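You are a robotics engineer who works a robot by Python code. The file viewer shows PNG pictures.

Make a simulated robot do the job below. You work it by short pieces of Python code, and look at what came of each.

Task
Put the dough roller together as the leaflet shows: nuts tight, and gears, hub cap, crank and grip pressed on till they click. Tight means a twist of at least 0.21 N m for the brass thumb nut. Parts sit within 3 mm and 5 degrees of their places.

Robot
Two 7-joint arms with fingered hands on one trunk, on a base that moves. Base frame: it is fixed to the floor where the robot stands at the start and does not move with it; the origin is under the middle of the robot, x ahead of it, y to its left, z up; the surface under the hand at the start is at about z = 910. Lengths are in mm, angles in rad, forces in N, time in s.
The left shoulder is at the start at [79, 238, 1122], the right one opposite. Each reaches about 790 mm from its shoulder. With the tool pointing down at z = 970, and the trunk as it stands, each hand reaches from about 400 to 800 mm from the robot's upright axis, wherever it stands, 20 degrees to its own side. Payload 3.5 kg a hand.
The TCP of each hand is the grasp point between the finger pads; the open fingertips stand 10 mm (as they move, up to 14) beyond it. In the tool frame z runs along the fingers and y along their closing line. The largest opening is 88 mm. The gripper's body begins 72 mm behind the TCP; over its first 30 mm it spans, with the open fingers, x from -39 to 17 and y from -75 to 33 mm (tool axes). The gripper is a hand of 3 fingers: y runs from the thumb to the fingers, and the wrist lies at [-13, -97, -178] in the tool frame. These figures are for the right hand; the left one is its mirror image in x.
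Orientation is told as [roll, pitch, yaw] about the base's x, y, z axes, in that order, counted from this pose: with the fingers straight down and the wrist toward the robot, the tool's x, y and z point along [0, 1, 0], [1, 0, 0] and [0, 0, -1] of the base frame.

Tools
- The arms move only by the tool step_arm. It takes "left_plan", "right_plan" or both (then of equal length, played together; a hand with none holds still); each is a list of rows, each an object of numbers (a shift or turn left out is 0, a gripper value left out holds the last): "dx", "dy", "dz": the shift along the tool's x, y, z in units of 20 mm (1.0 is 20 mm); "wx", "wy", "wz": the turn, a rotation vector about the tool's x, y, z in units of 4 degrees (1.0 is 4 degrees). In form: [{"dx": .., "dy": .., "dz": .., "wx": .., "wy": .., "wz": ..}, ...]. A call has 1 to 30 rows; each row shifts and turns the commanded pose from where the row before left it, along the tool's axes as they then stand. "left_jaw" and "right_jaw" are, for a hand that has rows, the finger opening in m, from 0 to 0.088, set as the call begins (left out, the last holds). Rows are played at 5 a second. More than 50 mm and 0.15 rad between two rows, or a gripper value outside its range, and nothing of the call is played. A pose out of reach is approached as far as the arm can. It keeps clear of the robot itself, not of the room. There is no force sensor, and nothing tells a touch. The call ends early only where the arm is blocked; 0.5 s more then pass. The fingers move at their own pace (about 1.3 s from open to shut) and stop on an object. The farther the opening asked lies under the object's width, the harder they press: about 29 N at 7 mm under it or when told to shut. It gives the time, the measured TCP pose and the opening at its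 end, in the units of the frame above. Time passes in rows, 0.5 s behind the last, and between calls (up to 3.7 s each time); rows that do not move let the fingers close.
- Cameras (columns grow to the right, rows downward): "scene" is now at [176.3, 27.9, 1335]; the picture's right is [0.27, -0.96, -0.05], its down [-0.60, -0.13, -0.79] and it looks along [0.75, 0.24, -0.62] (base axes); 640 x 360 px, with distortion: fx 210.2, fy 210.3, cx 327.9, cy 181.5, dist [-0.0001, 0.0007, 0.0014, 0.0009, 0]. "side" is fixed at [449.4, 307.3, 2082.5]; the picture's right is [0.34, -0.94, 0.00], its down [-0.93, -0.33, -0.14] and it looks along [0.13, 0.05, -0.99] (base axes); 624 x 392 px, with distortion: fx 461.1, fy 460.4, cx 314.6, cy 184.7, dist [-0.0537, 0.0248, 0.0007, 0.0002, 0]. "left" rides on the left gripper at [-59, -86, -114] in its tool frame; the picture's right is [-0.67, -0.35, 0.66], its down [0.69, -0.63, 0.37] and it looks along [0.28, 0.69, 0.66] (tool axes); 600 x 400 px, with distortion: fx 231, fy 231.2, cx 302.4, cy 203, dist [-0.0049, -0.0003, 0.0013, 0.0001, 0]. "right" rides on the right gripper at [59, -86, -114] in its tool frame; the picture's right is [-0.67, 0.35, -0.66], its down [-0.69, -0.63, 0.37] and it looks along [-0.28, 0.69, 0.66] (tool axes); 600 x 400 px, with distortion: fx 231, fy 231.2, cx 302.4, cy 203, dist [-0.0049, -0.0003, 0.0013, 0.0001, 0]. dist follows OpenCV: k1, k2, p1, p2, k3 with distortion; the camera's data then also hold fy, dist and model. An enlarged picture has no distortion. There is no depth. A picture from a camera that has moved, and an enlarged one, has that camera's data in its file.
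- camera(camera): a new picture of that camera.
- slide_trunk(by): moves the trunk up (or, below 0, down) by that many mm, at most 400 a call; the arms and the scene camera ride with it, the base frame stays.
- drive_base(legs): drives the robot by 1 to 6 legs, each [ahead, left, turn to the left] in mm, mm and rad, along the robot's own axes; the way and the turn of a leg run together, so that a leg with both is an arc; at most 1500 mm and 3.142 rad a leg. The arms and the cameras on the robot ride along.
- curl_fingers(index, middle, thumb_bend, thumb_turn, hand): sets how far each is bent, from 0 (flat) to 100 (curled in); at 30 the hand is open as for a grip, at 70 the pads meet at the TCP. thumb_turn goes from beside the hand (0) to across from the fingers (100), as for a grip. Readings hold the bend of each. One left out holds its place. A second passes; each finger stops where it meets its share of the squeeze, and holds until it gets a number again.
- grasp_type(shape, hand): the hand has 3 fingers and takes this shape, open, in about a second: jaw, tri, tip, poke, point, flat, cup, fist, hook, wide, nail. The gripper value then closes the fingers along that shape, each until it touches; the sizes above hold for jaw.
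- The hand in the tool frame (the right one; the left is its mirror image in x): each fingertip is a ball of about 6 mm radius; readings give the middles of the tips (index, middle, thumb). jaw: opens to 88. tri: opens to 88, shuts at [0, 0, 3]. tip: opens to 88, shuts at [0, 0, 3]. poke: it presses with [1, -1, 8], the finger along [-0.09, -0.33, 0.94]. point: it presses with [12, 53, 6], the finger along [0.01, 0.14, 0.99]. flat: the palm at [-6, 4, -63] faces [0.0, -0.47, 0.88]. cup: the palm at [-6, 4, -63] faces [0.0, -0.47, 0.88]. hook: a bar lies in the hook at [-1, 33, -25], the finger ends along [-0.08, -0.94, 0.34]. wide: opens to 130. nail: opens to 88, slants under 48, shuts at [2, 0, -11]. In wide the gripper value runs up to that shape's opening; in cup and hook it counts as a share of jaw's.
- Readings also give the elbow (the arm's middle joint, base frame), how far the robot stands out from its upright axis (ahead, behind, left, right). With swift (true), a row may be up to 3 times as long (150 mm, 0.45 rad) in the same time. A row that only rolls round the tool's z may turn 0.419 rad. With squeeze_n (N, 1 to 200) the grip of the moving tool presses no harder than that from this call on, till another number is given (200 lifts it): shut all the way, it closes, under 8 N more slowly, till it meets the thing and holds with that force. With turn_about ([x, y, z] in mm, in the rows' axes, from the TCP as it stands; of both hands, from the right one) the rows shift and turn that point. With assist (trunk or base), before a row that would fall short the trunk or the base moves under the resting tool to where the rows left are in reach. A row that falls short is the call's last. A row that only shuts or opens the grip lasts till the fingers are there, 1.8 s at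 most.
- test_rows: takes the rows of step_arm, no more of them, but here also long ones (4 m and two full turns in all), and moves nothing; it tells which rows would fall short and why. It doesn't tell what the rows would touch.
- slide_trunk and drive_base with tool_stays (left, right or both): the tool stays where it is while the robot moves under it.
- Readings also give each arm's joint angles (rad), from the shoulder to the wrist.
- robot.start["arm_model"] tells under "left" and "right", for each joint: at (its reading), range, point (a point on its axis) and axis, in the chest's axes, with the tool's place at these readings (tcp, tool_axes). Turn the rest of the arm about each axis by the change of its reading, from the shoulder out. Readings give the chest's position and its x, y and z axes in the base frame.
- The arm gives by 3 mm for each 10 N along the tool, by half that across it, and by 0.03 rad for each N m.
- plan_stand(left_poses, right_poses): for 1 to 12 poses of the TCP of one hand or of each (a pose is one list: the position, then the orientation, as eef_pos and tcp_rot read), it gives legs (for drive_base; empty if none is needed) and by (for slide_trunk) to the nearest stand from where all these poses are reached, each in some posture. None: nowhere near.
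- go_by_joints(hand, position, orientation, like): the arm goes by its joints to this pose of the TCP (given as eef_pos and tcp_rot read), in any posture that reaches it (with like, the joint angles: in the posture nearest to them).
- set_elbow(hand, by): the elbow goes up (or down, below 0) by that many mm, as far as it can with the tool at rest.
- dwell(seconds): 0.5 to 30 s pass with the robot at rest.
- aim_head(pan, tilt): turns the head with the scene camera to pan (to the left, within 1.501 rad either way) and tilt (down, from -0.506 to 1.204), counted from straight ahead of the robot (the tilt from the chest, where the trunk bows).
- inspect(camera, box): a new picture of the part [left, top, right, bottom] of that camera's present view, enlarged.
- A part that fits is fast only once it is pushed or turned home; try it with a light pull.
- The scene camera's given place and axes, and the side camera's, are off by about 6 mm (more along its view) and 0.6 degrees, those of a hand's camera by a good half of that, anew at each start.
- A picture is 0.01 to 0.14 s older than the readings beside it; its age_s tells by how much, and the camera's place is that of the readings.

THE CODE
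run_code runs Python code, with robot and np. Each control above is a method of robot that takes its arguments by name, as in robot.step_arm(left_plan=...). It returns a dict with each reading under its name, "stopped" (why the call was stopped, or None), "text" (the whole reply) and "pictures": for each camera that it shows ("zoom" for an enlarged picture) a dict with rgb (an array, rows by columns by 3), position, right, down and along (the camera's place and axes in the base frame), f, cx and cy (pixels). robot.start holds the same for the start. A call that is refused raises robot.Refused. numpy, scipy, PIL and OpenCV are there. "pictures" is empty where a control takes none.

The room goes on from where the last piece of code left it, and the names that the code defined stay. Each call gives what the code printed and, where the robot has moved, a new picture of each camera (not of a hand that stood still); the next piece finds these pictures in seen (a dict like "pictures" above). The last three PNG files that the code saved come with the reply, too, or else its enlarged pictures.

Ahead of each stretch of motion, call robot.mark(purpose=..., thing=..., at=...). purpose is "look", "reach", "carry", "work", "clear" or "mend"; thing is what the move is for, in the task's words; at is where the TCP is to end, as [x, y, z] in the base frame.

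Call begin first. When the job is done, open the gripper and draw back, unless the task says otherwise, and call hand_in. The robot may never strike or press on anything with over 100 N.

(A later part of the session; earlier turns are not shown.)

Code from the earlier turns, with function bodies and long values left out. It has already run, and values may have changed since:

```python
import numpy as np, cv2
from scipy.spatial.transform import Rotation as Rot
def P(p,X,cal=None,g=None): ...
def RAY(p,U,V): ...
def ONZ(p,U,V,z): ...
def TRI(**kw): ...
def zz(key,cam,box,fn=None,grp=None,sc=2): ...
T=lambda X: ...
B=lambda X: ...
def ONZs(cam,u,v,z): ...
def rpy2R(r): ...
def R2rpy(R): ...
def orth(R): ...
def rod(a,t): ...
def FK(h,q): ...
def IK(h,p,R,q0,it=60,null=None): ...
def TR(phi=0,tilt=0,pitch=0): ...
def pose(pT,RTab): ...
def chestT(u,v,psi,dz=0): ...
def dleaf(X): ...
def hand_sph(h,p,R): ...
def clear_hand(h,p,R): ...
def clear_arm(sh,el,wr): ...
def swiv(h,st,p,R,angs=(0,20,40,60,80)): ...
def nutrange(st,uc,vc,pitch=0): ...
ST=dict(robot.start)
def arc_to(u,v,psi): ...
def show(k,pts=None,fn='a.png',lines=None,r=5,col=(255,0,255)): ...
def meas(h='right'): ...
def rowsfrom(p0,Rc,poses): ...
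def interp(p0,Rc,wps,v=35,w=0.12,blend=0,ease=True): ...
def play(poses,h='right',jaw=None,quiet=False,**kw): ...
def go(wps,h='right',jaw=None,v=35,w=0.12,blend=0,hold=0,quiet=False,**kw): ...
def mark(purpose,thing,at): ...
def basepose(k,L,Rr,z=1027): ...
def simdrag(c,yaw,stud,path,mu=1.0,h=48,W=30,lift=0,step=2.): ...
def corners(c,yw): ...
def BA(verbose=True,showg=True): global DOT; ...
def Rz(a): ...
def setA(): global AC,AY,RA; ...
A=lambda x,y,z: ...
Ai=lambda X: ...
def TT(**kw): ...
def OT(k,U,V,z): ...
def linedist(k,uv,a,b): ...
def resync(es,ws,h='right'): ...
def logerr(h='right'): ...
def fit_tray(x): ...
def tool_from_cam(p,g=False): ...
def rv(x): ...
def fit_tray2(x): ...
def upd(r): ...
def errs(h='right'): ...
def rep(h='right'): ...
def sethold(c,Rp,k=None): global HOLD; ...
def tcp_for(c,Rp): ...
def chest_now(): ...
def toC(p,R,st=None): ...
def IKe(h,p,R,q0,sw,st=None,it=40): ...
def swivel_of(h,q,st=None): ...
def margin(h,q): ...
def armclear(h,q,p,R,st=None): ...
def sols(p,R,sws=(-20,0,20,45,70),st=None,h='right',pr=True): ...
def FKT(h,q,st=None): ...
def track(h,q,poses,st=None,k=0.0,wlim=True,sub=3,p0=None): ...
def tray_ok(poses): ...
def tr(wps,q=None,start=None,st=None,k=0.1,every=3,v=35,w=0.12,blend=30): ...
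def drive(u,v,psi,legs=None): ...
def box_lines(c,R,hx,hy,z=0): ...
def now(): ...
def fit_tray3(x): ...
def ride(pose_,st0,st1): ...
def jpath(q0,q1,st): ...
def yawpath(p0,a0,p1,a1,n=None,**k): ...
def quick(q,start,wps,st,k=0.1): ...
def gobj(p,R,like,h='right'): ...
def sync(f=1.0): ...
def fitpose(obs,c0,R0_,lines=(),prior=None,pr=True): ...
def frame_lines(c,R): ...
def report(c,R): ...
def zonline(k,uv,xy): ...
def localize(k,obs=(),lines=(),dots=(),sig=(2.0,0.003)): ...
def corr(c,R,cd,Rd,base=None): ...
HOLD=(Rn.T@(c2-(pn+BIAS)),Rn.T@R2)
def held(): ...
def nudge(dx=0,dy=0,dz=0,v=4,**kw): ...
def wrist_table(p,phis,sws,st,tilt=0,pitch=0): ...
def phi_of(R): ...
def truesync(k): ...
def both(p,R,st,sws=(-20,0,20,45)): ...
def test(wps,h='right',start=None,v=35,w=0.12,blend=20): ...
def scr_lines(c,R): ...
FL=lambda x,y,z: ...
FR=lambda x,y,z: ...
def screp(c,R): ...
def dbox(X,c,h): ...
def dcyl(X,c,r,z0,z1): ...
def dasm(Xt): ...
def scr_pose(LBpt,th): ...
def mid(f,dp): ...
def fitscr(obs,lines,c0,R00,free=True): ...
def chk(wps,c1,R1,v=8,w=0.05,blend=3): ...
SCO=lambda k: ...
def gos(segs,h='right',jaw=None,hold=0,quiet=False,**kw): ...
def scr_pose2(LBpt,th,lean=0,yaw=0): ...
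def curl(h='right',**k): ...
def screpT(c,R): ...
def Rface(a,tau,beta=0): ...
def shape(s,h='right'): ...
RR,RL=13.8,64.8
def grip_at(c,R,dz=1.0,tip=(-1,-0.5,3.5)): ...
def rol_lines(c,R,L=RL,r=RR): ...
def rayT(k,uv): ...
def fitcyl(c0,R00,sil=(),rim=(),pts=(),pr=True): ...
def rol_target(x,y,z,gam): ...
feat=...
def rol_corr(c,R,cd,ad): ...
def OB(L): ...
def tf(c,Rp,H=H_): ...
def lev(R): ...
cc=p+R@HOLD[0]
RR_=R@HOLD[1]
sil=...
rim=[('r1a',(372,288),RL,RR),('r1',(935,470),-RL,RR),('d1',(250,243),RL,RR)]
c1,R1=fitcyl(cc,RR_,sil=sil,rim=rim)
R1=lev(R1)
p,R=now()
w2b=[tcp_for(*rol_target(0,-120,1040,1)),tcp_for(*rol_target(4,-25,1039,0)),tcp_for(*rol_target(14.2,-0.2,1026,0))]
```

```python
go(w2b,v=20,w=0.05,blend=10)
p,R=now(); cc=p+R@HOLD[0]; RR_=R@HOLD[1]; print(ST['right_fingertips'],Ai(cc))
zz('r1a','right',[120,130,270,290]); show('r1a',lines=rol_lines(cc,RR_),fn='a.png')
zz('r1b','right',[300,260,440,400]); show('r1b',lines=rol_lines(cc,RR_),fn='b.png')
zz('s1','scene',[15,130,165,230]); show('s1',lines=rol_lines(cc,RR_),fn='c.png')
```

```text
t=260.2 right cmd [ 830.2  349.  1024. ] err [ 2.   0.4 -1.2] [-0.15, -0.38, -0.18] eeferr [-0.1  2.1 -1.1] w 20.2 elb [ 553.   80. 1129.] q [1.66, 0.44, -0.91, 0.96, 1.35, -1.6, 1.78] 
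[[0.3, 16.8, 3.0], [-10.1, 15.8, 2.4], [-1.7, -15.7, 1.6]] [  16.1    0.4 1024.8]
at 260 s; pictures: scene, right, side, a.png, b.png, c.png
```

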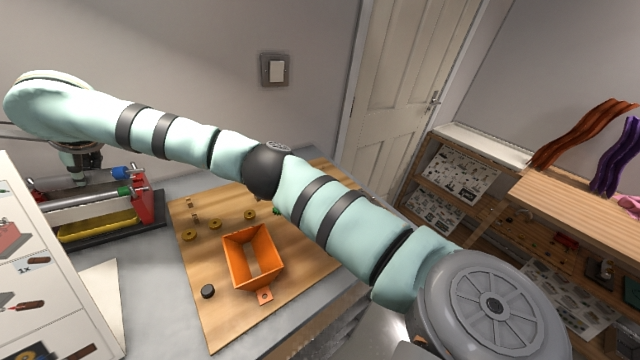

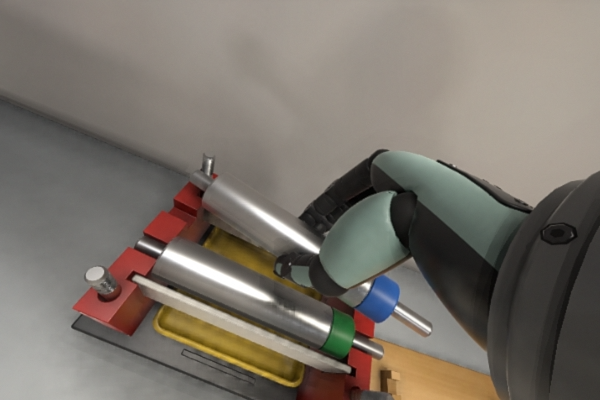

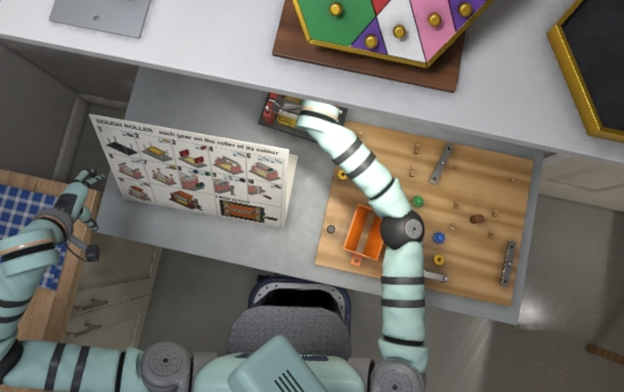

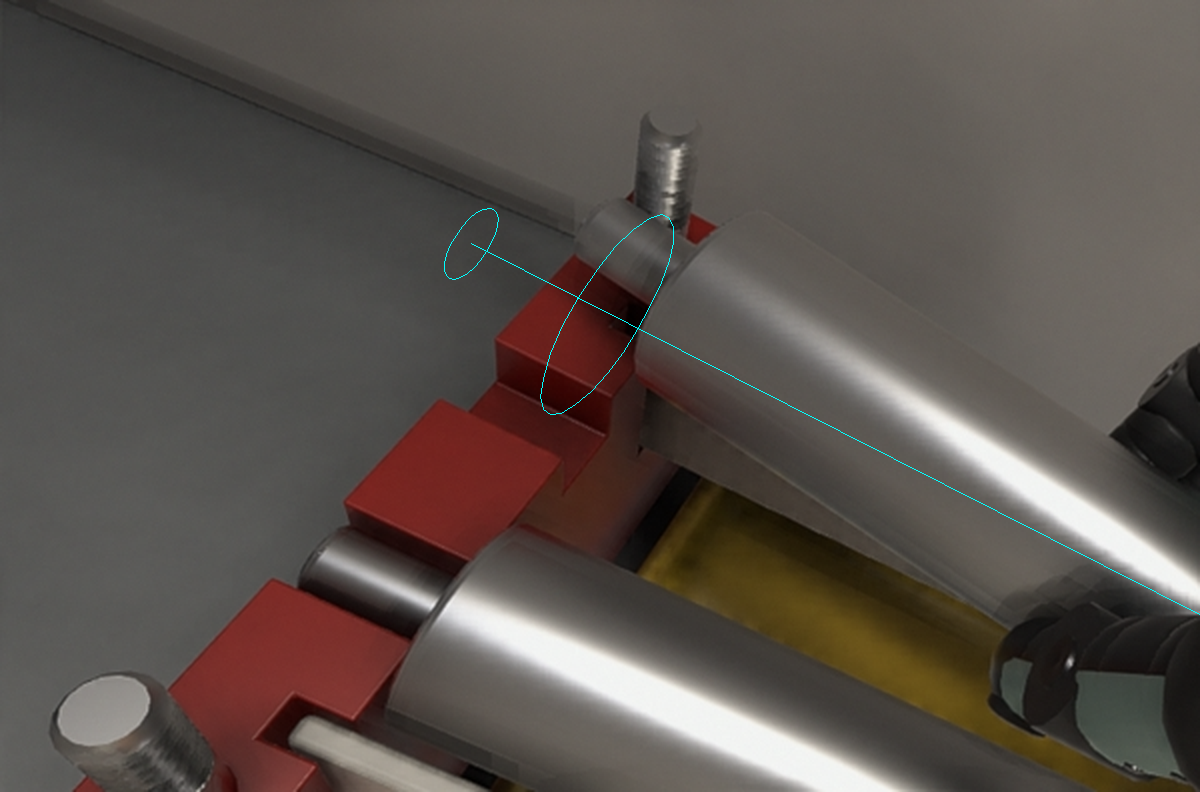

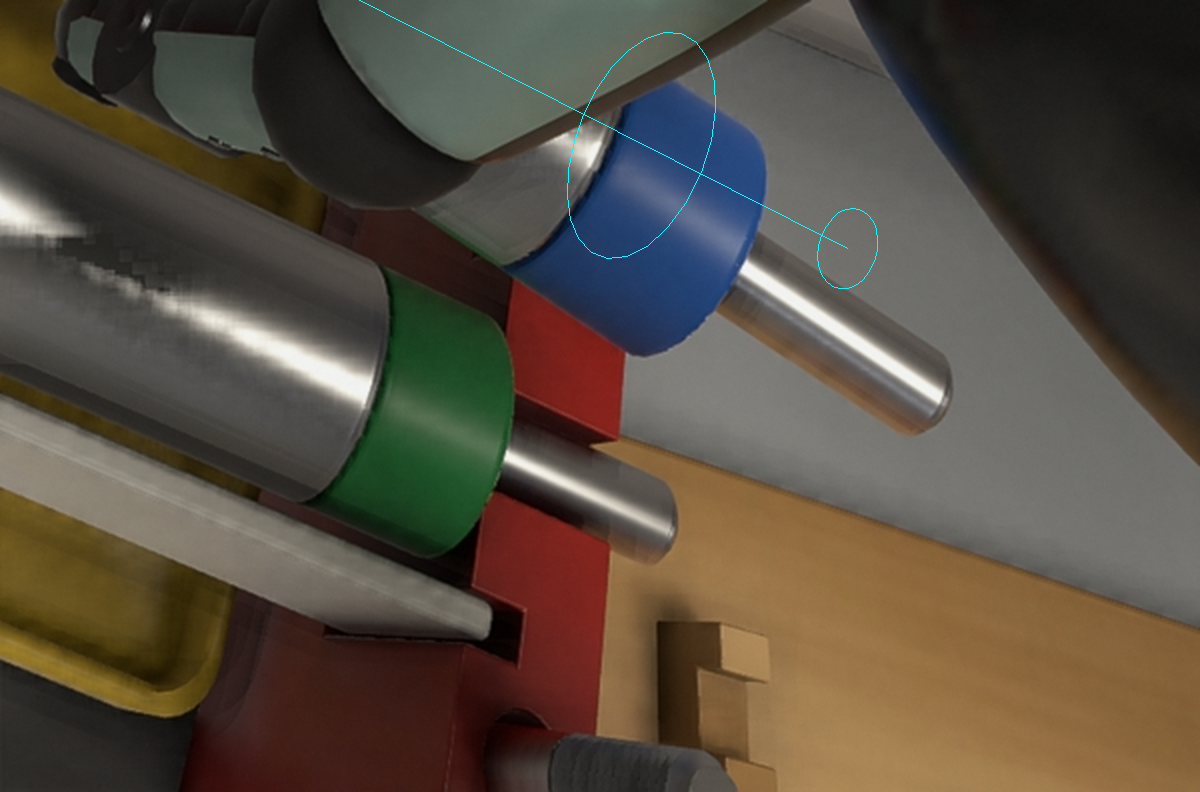

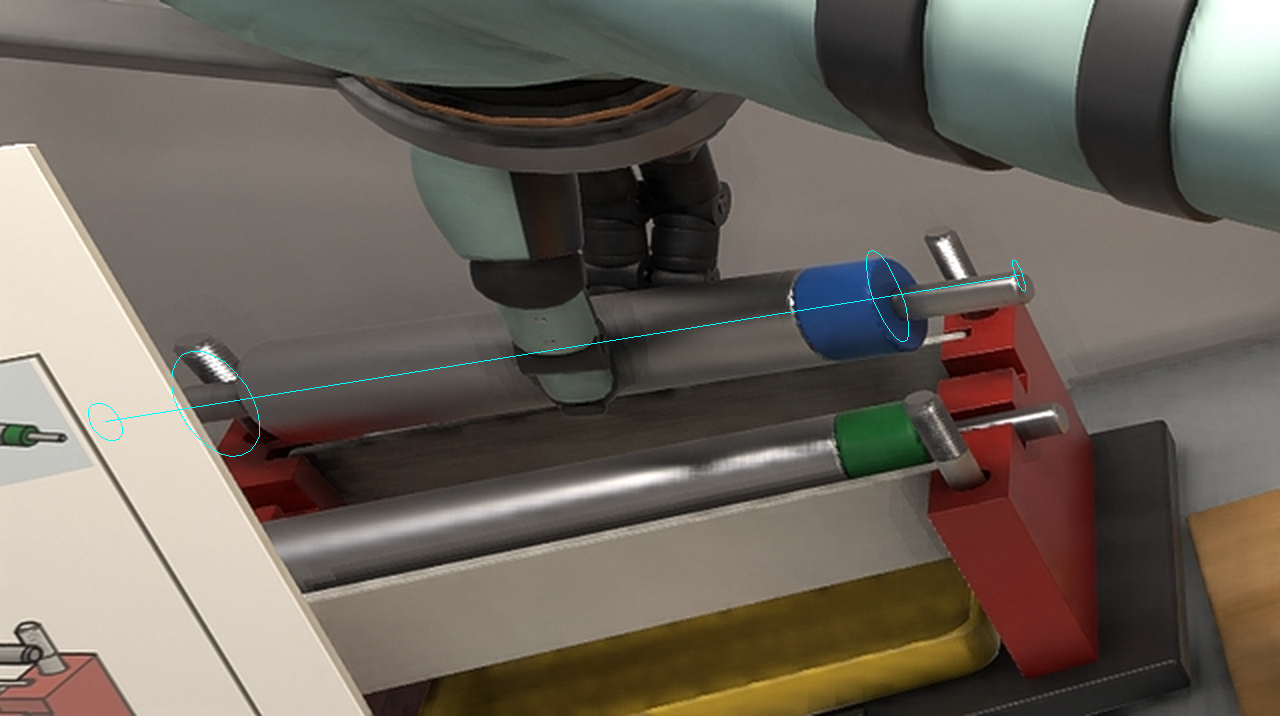

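```python
obs=OB([('r1a',(102,708),feat['sFL']),('r1a',(672,121),feat['sRL']),('r1a',(496,340),FL(20.05,8.8,0)),('r1a',(610,395),FL(20.05,-8.8,0)),('r1a',(440,400),FL(8.75,8.8,0)),('r1a',(560,458),FL(8.75,-8.8,0)),
('r1a',(345,502),FL(-8.75,8.8,0)),('r1a',(273,578),FL(-20.05,8.8,0)),
('r1b',(620,441),FR(-8.75,-8.8,0)),('r1b',(610,545),FR(-20.05,-8.8,0))])
zz('r1c','right',[55,250,175,350]); show('r1c',{k:B(v) for k,v in feat.items()},fn='c.png')
localize('r1a',obs=obs)
sil=[('r1a',(850,270),RR),('r1a',(1080,414),RR),('r1a',(720,433),RR),('r1a',(960,594),RR),('r1a',(655,218),4.85),('r1a',(610,281),4.85),
('r1b',(850,288),4.85),('r1b',(810,374),4.85),('r1b',(570,312),RR),('r1b',(715,104),RR)]
rim=[('r1a',(636,345),RL,RR),('r1a',(700,246),RL,RR),('r1b',(766,185),-RL,RR),('r1b',(715,310),-RL,RR)]
c1,R1=fitcyl(cc,Rz(-10)@RR_,sil=sil,rim=rim); R1=lev(R1)
print(Ai(c1),Ai(c1+R1[:,1]*RL),Ai(c1-R1[:,1]*RL))
p,R=tool_from_cam('r1a',True)
for t in ST['right_fingertips']: print(R1.T@(p+R@np.array(t)-c1), Ai(p+R@np.array(t)))
show('r1a',lines=rol_lines(c1,R1),fn='a.png');show('s1',lines=rol_lines(c1,R1),fn='b.png')
```

```text
loc [-1.6  0.  -0.6] [-0.01, -0.2, 0.04] res [-1.  2. -3.  2. -1. -1.  2.  2.  0. -2.  4. -0. -1. -2.  0. -2. -1.  1.  1. -0.]
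cyl [827.31, 351.71, 1031.02, -1.87, 1.55] res [-1.2 -0.4 -1.3 -1.  -0.1 -0.2 -0.   0.3 -0.4 -0.4  0.8 -1.2  0.2  0.4]
[  12.   -0. 1031.] [  21.8   64.  1028.8] [   2.3  -64.1 1033.3]
[ 20.8   1.4 -12.1] [  32.7   -2.2 1018.9]
[ 20.2  -8.6 -15.1] [  30.6  -12.1 1016.2]
[-11.5  -2.9  -9.9] [   0.2   -1.5 1021.3]
at 260 s; pictures: c.png, a.png, b.png
```

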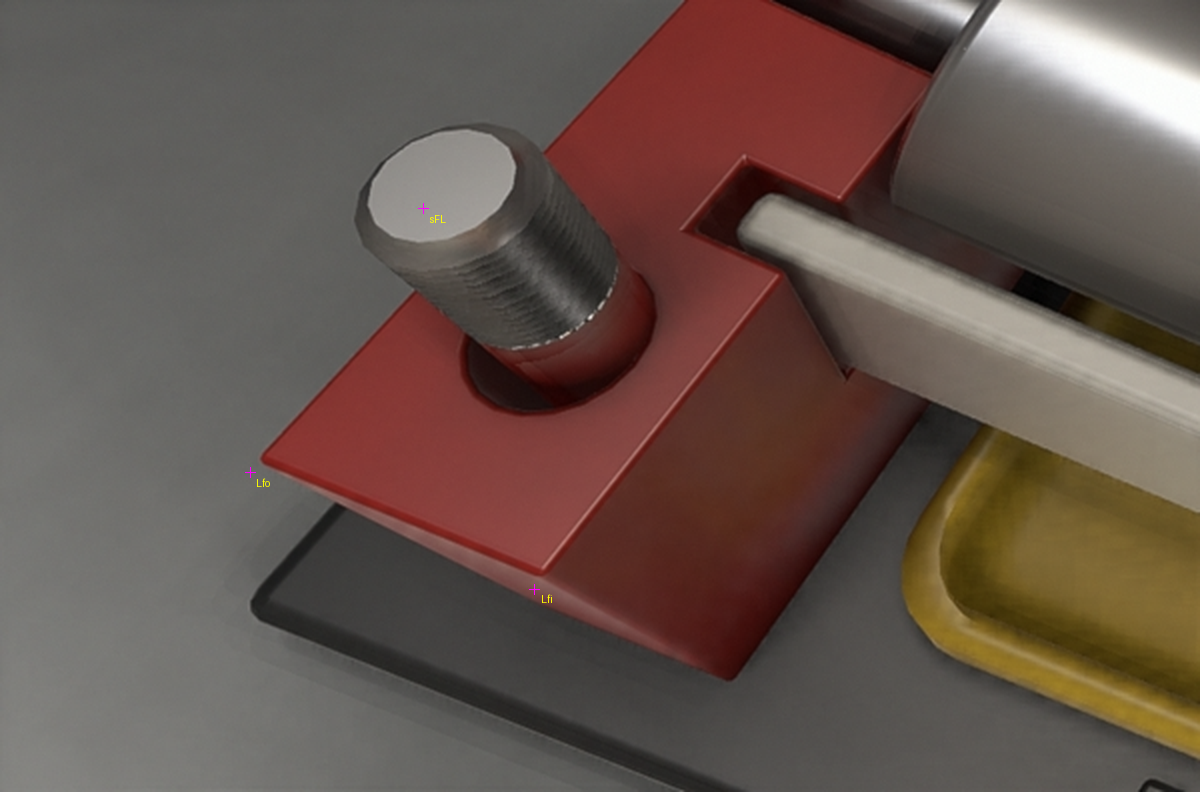

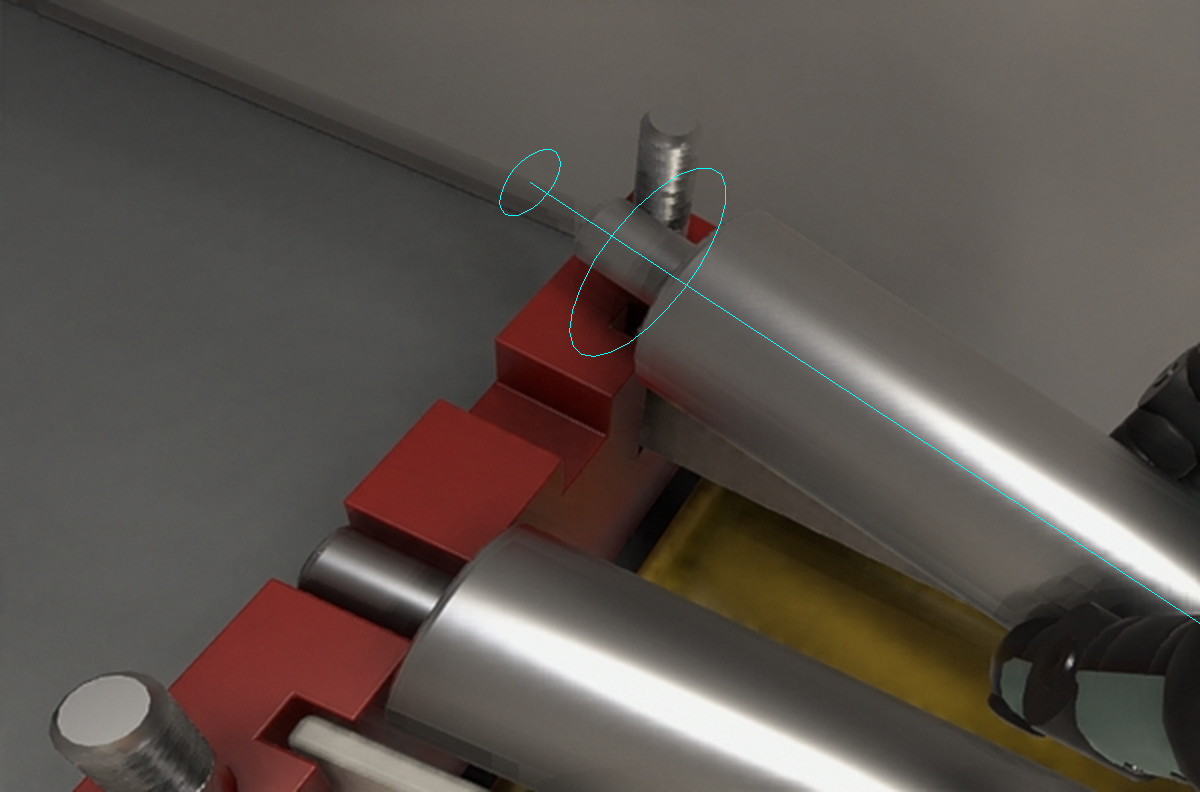

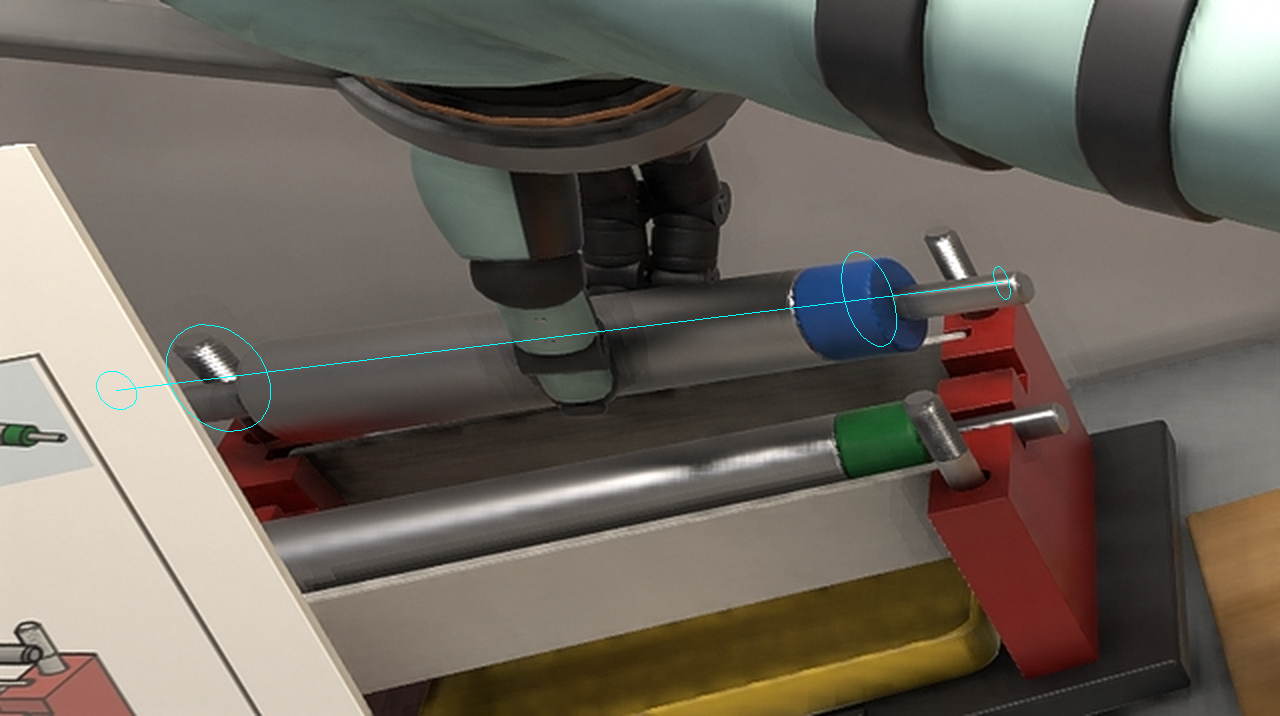

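```python
c1,R1=fitcyl(A(16,-7,1024),Rz(-10)@RA@rv([-5,0,0]),sil=sil,rim=rim); R1=lev(R1)
print(Ai(c1),Ai(c1+R1[:,1]*RL),Ai(c1-R1[:,1]*RL))
p,R=tool_from_cam('r1a',True)
for t in ST['right_fingertips']: print(R1.T@(p+R@np.array(t)-c1), Ai(p+R@np.array(t)))
show('r1a',lines=rol_lines(c1,R1),fn='a.png');show('s1',lines=rol_lines(c1,R1),fn='b.png');show('r1b',lines=rol_lines(c1,R1),fn='c.png')
```

```text
cyl [830.79, 346.54, 1023.8, -0.22, -0.76] res [-0.2  0.4 -0.1 -0.1  0.2  0.4  0.2  0.3  0.   0.1  0.1 -0.2 -0.2  0.1]
[  16.    -4.8 1023.8] [  28.1   58.6 1017.9] [   4.   -68.2 1029.7]
[15.9  6.1 -4.4] [  32.7   -2.2 1018.9]
[15.7 -3.8 -8. ] [  30.6  -12.1 1016.2]
[-16.2   0.5  -2.5] [   0.2   -1.5 1021.3]
at 260 s; pictures: a.png, b.png, c.png
```

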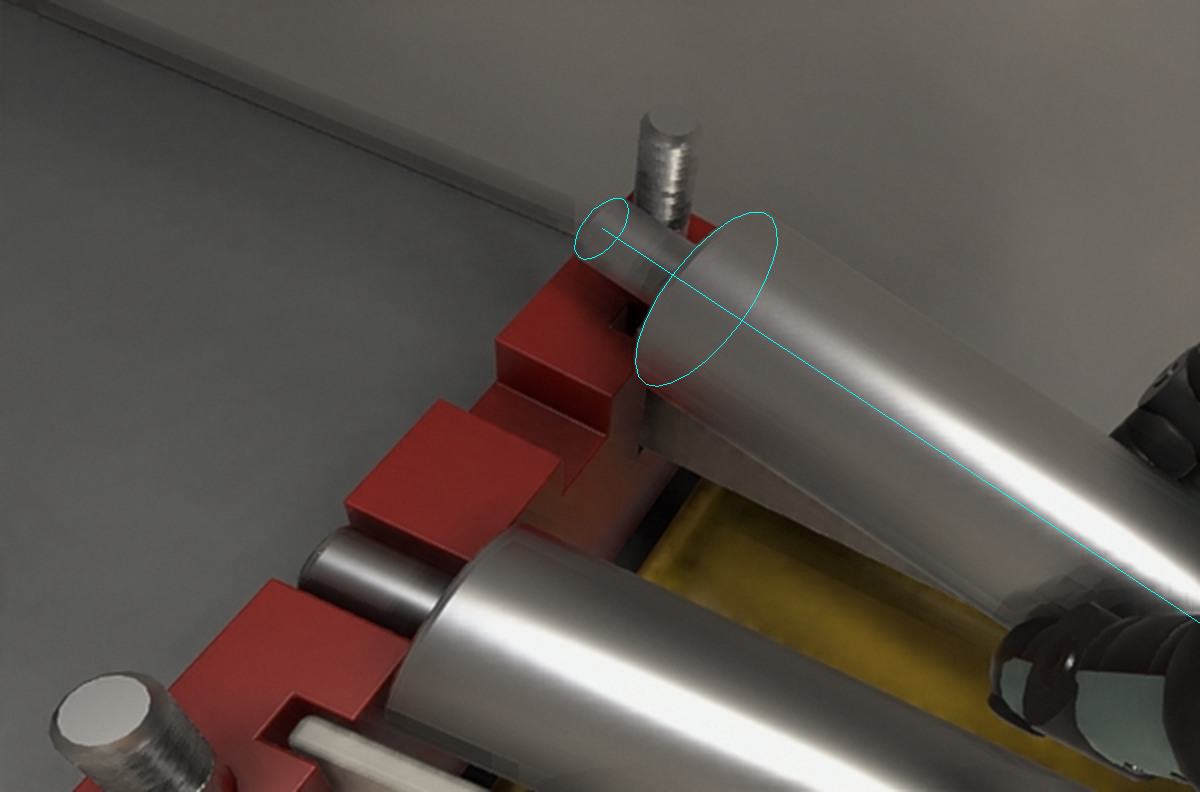

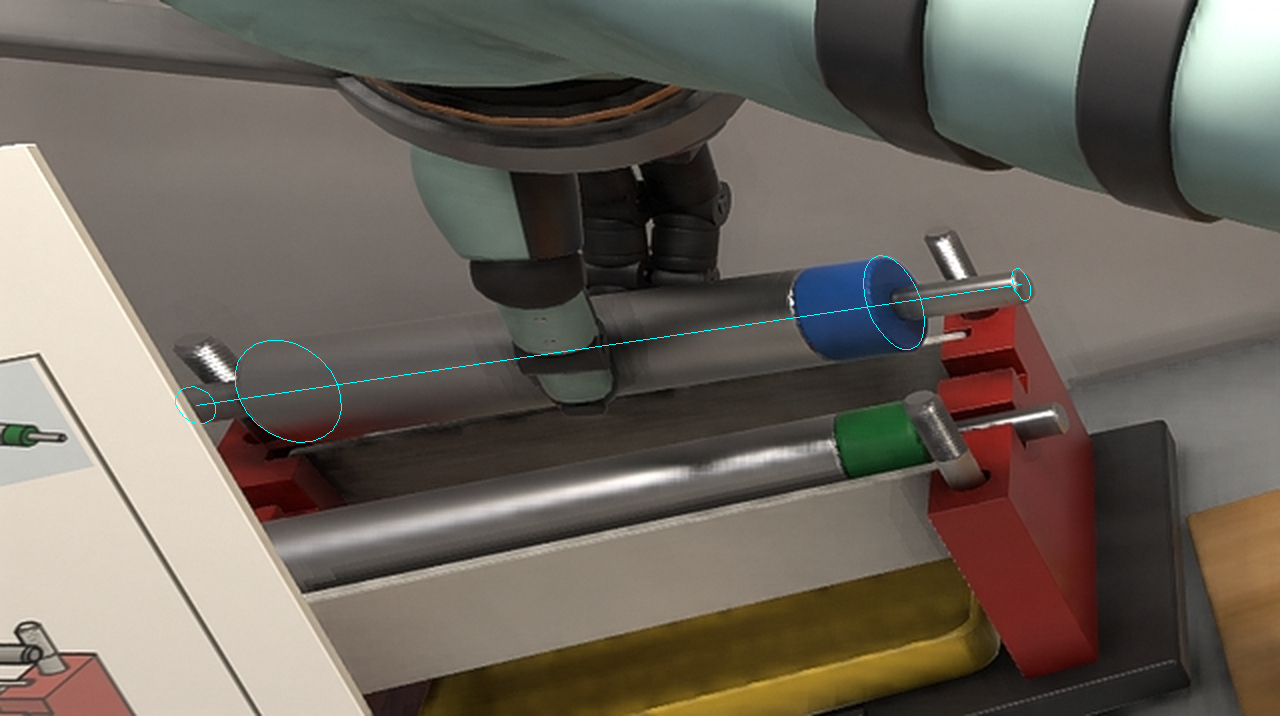

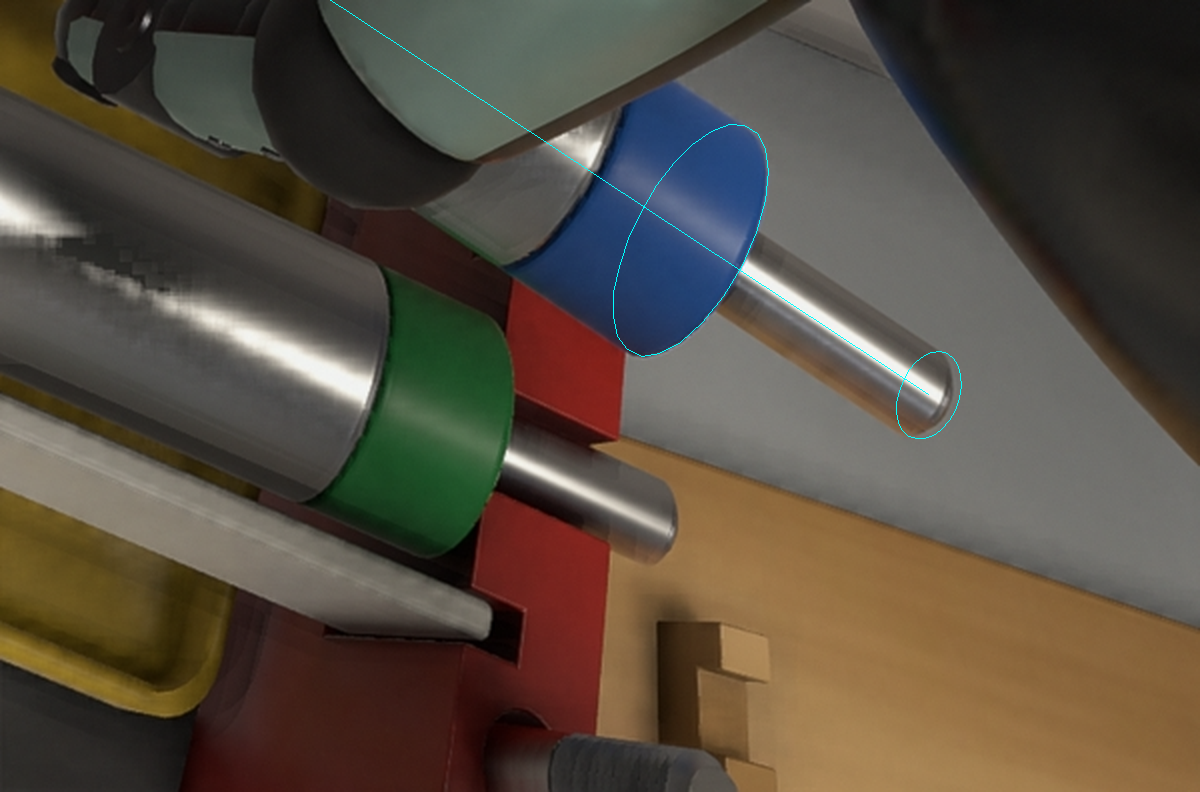

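```python
ad=A(13.7,66,0)-A(14.7,-66,0); ad/=np.linalg.norm(ad)
def rol_corr2(c,R,cd,ad,gam):
    a=R[:,1]; ax=np.cross(a,ad); D=Rot.from_rotvec(ad*np.radians(gam)).as_matrix()@rv(np.degrees(ax)); return corr(c,R,cd,D@R)
wa=rol_corr2(c1,R1,A(14.2,-0.25,1018),ad,-2); wb=rol_corr2(c1,R1,A(14.2,-0.25,1011.5),ad,-3)
print(clear_hand('right',*wb))
go([wa,wb],v=6,w=0.07)
p,R=tool_from_cam('r1a',True); HOLD=(R.T@(c1-p),R.T@R1)
p,R=now(); cc=p+R@HOLD[0]; RR_=R@HOLD[1]; print(ST['right_fingertips'],Ai(cc))
zz('r1a','right',[120,130,270,290]); show('r1a',lines=rol_lines(cc,RR_),fn='a.png')
zz('r1b','right',[300,260,440,400]); show('r1b',lines=rol_lines(cc,RR_),fn='b.png')
zz('s1','scene',[15,130,165,230]); show('s1',lines=rol_lines(cc,RR_),fn='c.png')
```

```text
52.25362650458014
t=262.6 right cmd [ 828.4  353.5 1011.8] err [-0.1  2.   0.2] [-0.11, -0.15, 0.04] eeferr [-2.7  0.5 -0.2] w 7.9 elb [ 554.   55. 1106.] q [1.56, 0.5, -0.86, 1.08, 1.32, -1.41, 1.56] 
[[3.8, 6.7, 1.9], [-9.4, 8.3, 2.5], [2.6, -5.3, 0.8]] [  13.1    0.9 1013. ]
at 263 s; pictures: scene, right, side, a.png, b.png, c.png
```

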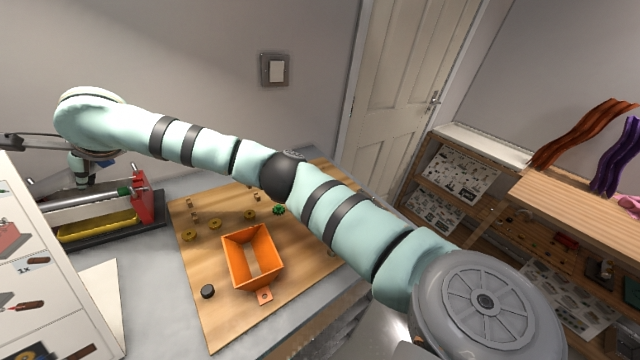

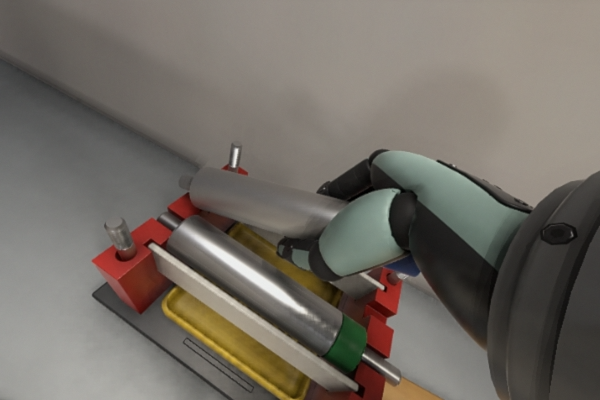

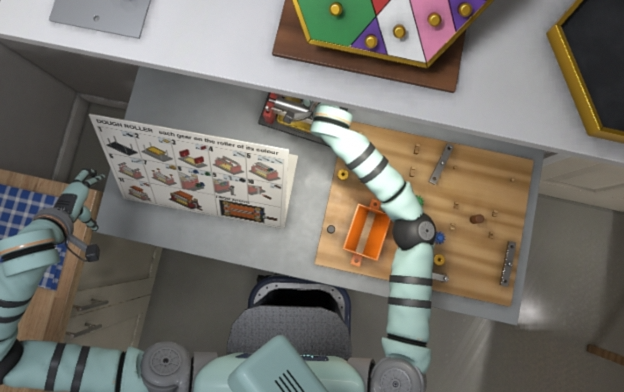

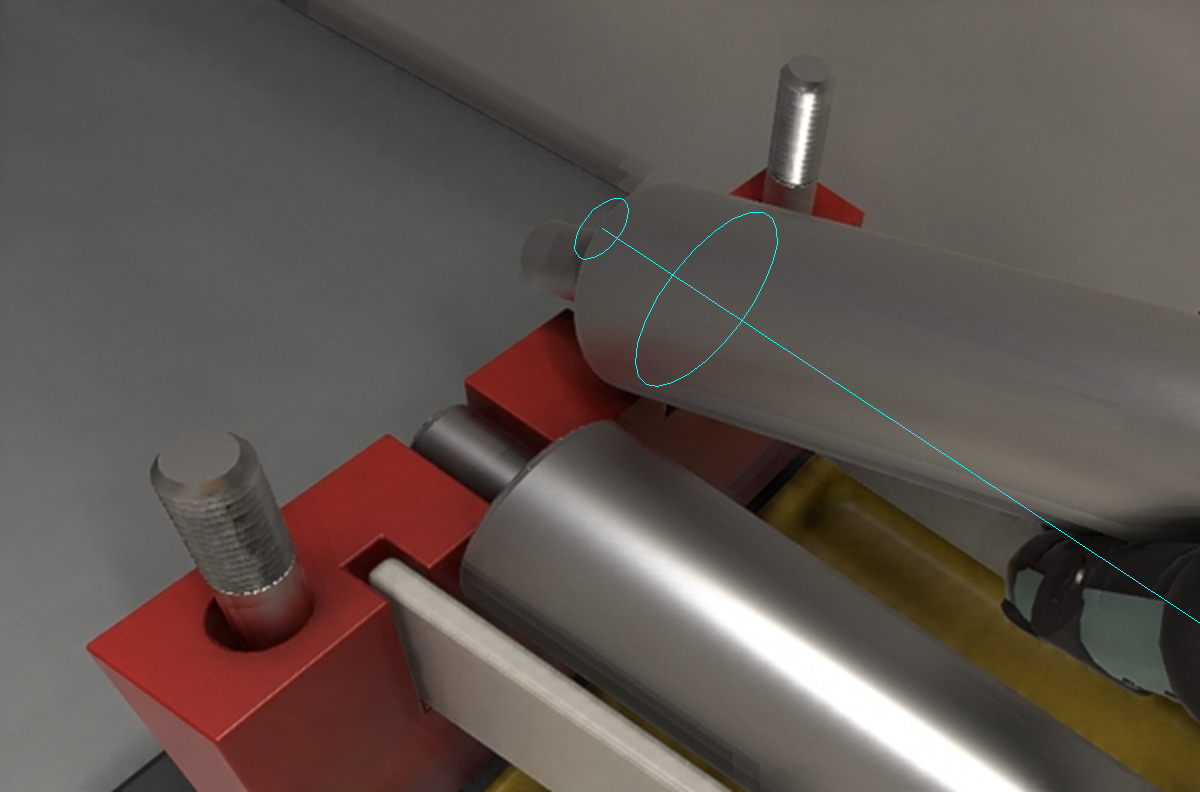

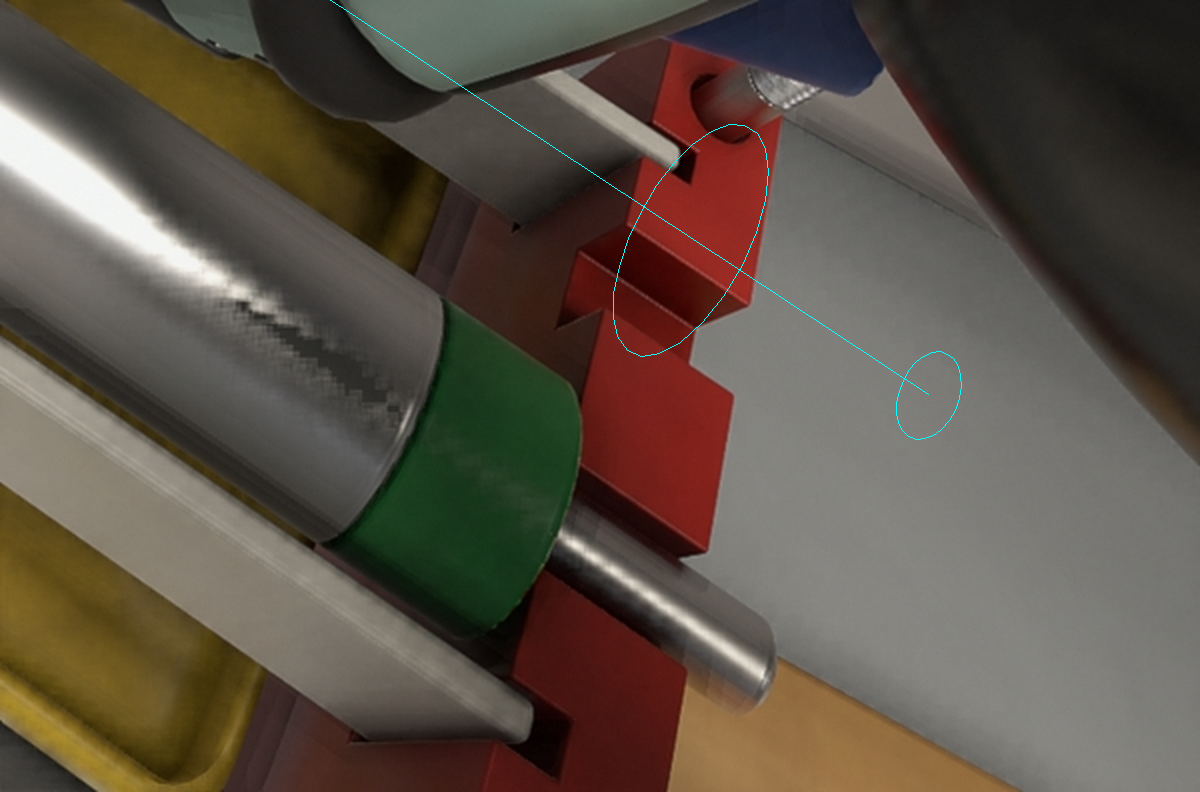

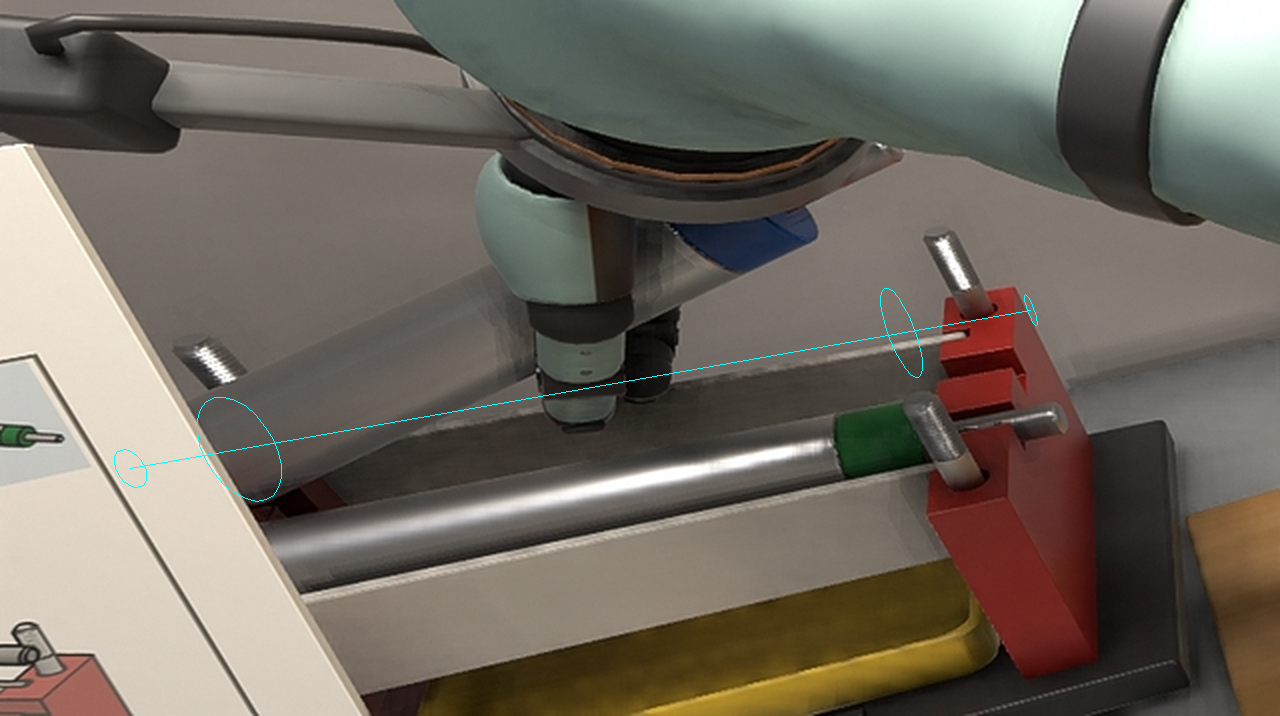

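```python
zz('r2','right',[160,140,360,290]); show('r2',fn='a.png')
zz('r3','right',[340,220,440,320]); show('r3',fn='b.png')
zz('d1','side',[255,80,345,140]); show('d1',fn='c.png')
```

```text
at 263 s; pictures: a.png, b.png, c.png
```

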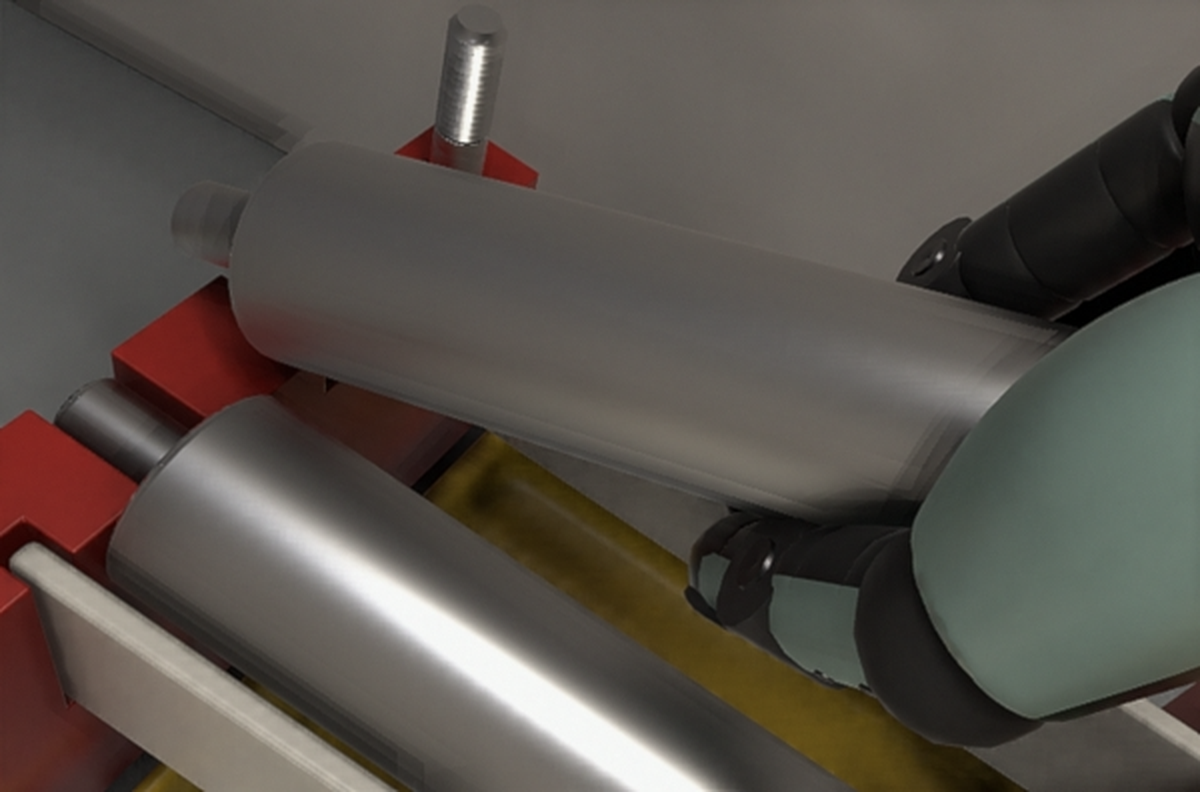

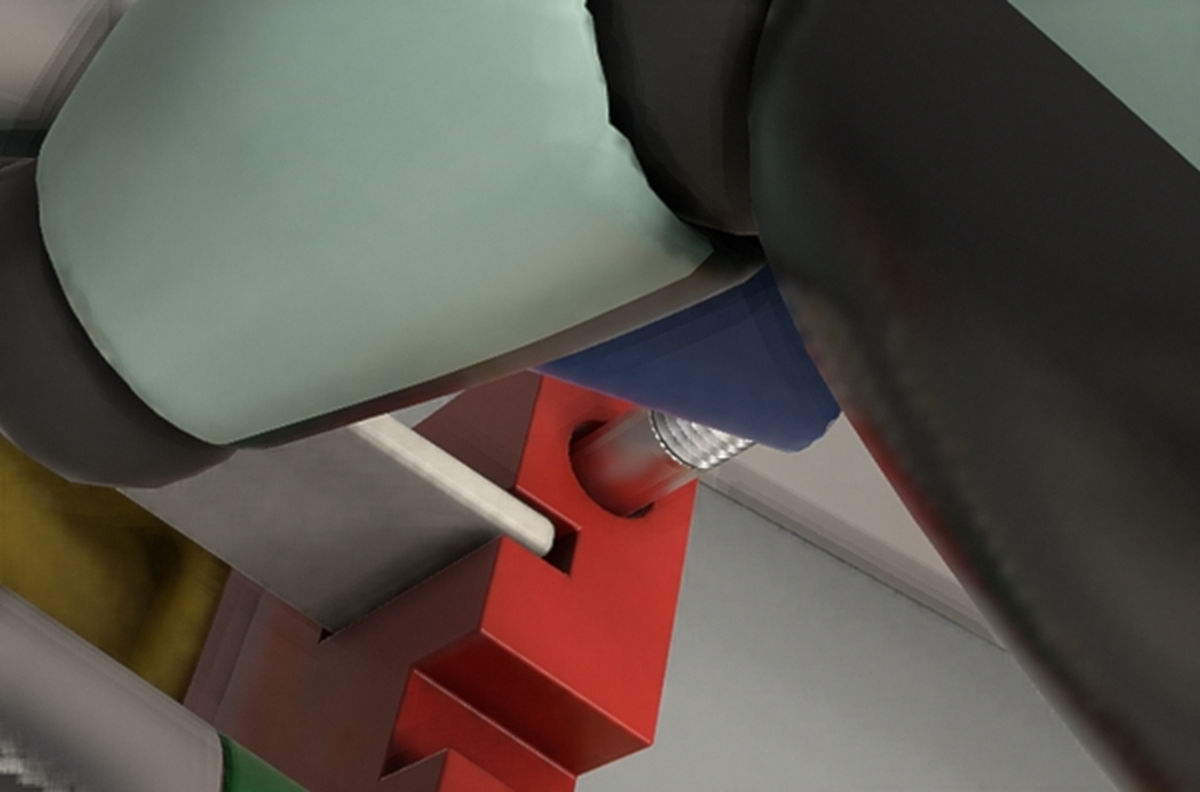

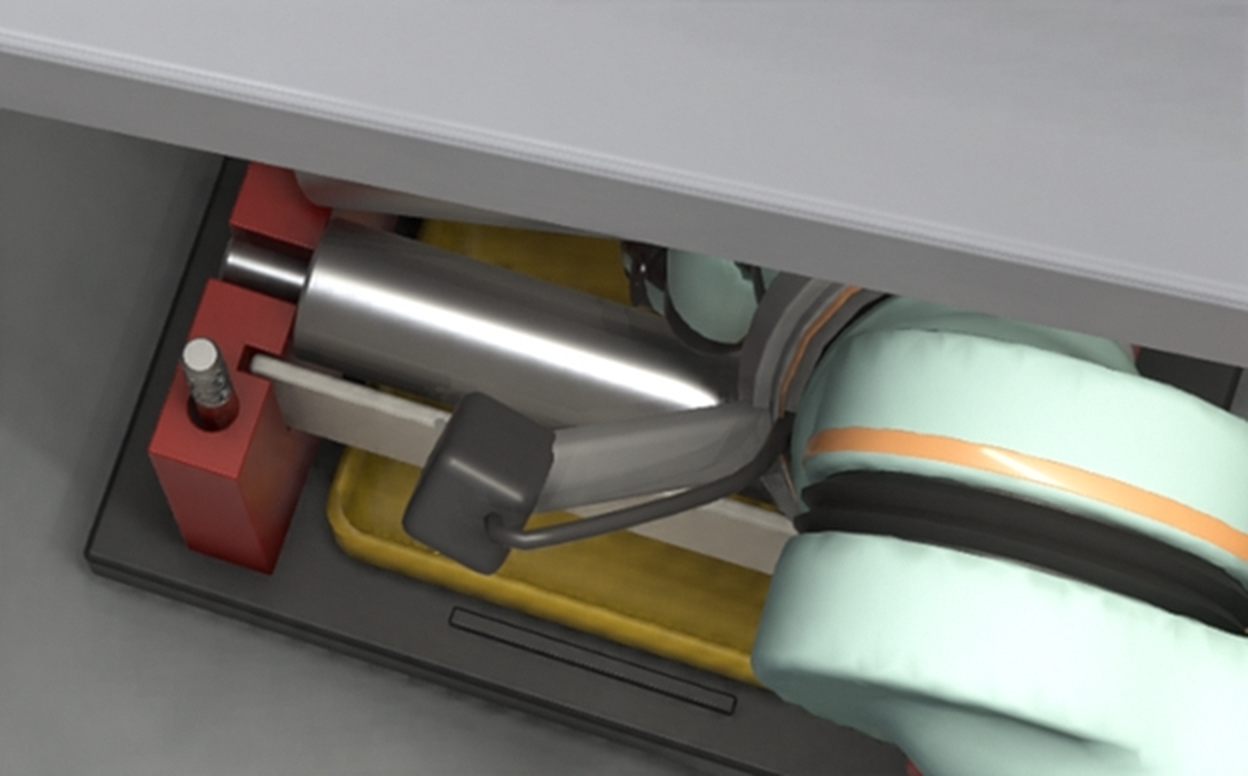

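```python
zz('r1a','right',[120,130,270,290]); zz('r1b','right',[300,260,440,400]); zz('s1','scene',[15,130,165,230])
obs=OB([('r1a',(200,458),feat['sFL']),('r1a',(806,68),feat['sRL']),('r1a',(87,648),feat['Lfo']),('r1a',(218,741),feat['Lfi']),('r1a',(865,214),feat['Lri']),('r1a',(566,309),FL(8.75,8.8,0)),
('r1a',(465,383),FL(-8.75,8.8,0)),('r1a',(387,434),FL(-20.05,8.8,0)),
('r1b',(708,552),FR(-8.75,-8.8,0)),('r1b',(687,671),FR(-20.05,-8.8,0)),('r1b',(735,396),FR(8.75,-8.8,0)),('r1b',(751,303),FR(20.05,-8.8,0)),('r1b',(628,224),FR(20.05,8.8,0))])
localize('r1a',obs=obs)
sil=[('r2',(400,155),RR),('r2',(880,279),RR),('r2',(400,400),RR),('r2',(700,498),RR),('r2',(225,183),4.85),('r2',(210,262),4.85),
('r3',(600,390),RR),('r3',(760,442),RR),('s1',(300,346),RR),('s1',(480,272),RR),('s1',(350,457),RR),('s1',(700,291),RR),('d1',(400,212),RR)]
rim=[('r2',(229,270),RL,RR),('r2',(262,175),RL,RR),('r3',(825,432),-RL,RR),('s1',(817,228),-RL,RR)]
c1,R1=fitcyl(A(20,5,1032),Rz(8)@RA@rv([-18,0,0]),sil=sil,rim=rim); R1=lev(R1)
print(Ai(c1),Ai(c1+R1[:,1]*RL),Ai(c1-R1[:,1]*RL))
p,R=tool_from_cam('r1a',True); print('tool',R.T@(c1-p),(R.T@R1[:,1]).round(3).tolist())
for t in ST['right_fingertips']: print(R1.T@(p+R@np.array(t)-c1), Ai(p+R@np.array(t)))
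show('r2',lines=rol_lines(c1,R1),fn='a.png');show('s1',lines=rol_lines(c1,R1),fn='b.png');show('r3',lines=rol_lines(c1,R1),fn='c.png')
```

```text
loc [-1.  -1.6 -0.2] [-0.06, -0.12, -0.24] res [-3.  3. -1.  5.  0. -3.  1.  0. -1. -1.  1. -2. -0. -3.  2. -1.  1.  0.  2. -3.  0. -0. -1.  4. -1.  0.]
cyl [828.46, 356.7, 1039.46, -0.8, -1.43] res [-0.1 -0.  -0.2  0.3  0.2 -0.2  0.3  0.4 -0.6 -1.3  0.6 -0.9 -1.2  0.8  1.  -0.4 -1.2]
[  12.6    5.  1039.5] [   5.7   66.  1018.6] [  19.6  -55.9 1060.3]
tool [ 13.9   0.7 -24. ] [0.742, -0.008, 0.67]
[  5.8   9.8 -26. ] [  18.3    6.6 1011.7]
[  7.3   0.4 -35.3] [  21.1   -5.  1005.9]
[ -6.2   8.3 -25.9] [   6.6    3.9 1012.3]
at 263 s; pictures: a.png, b.png, c.png
```

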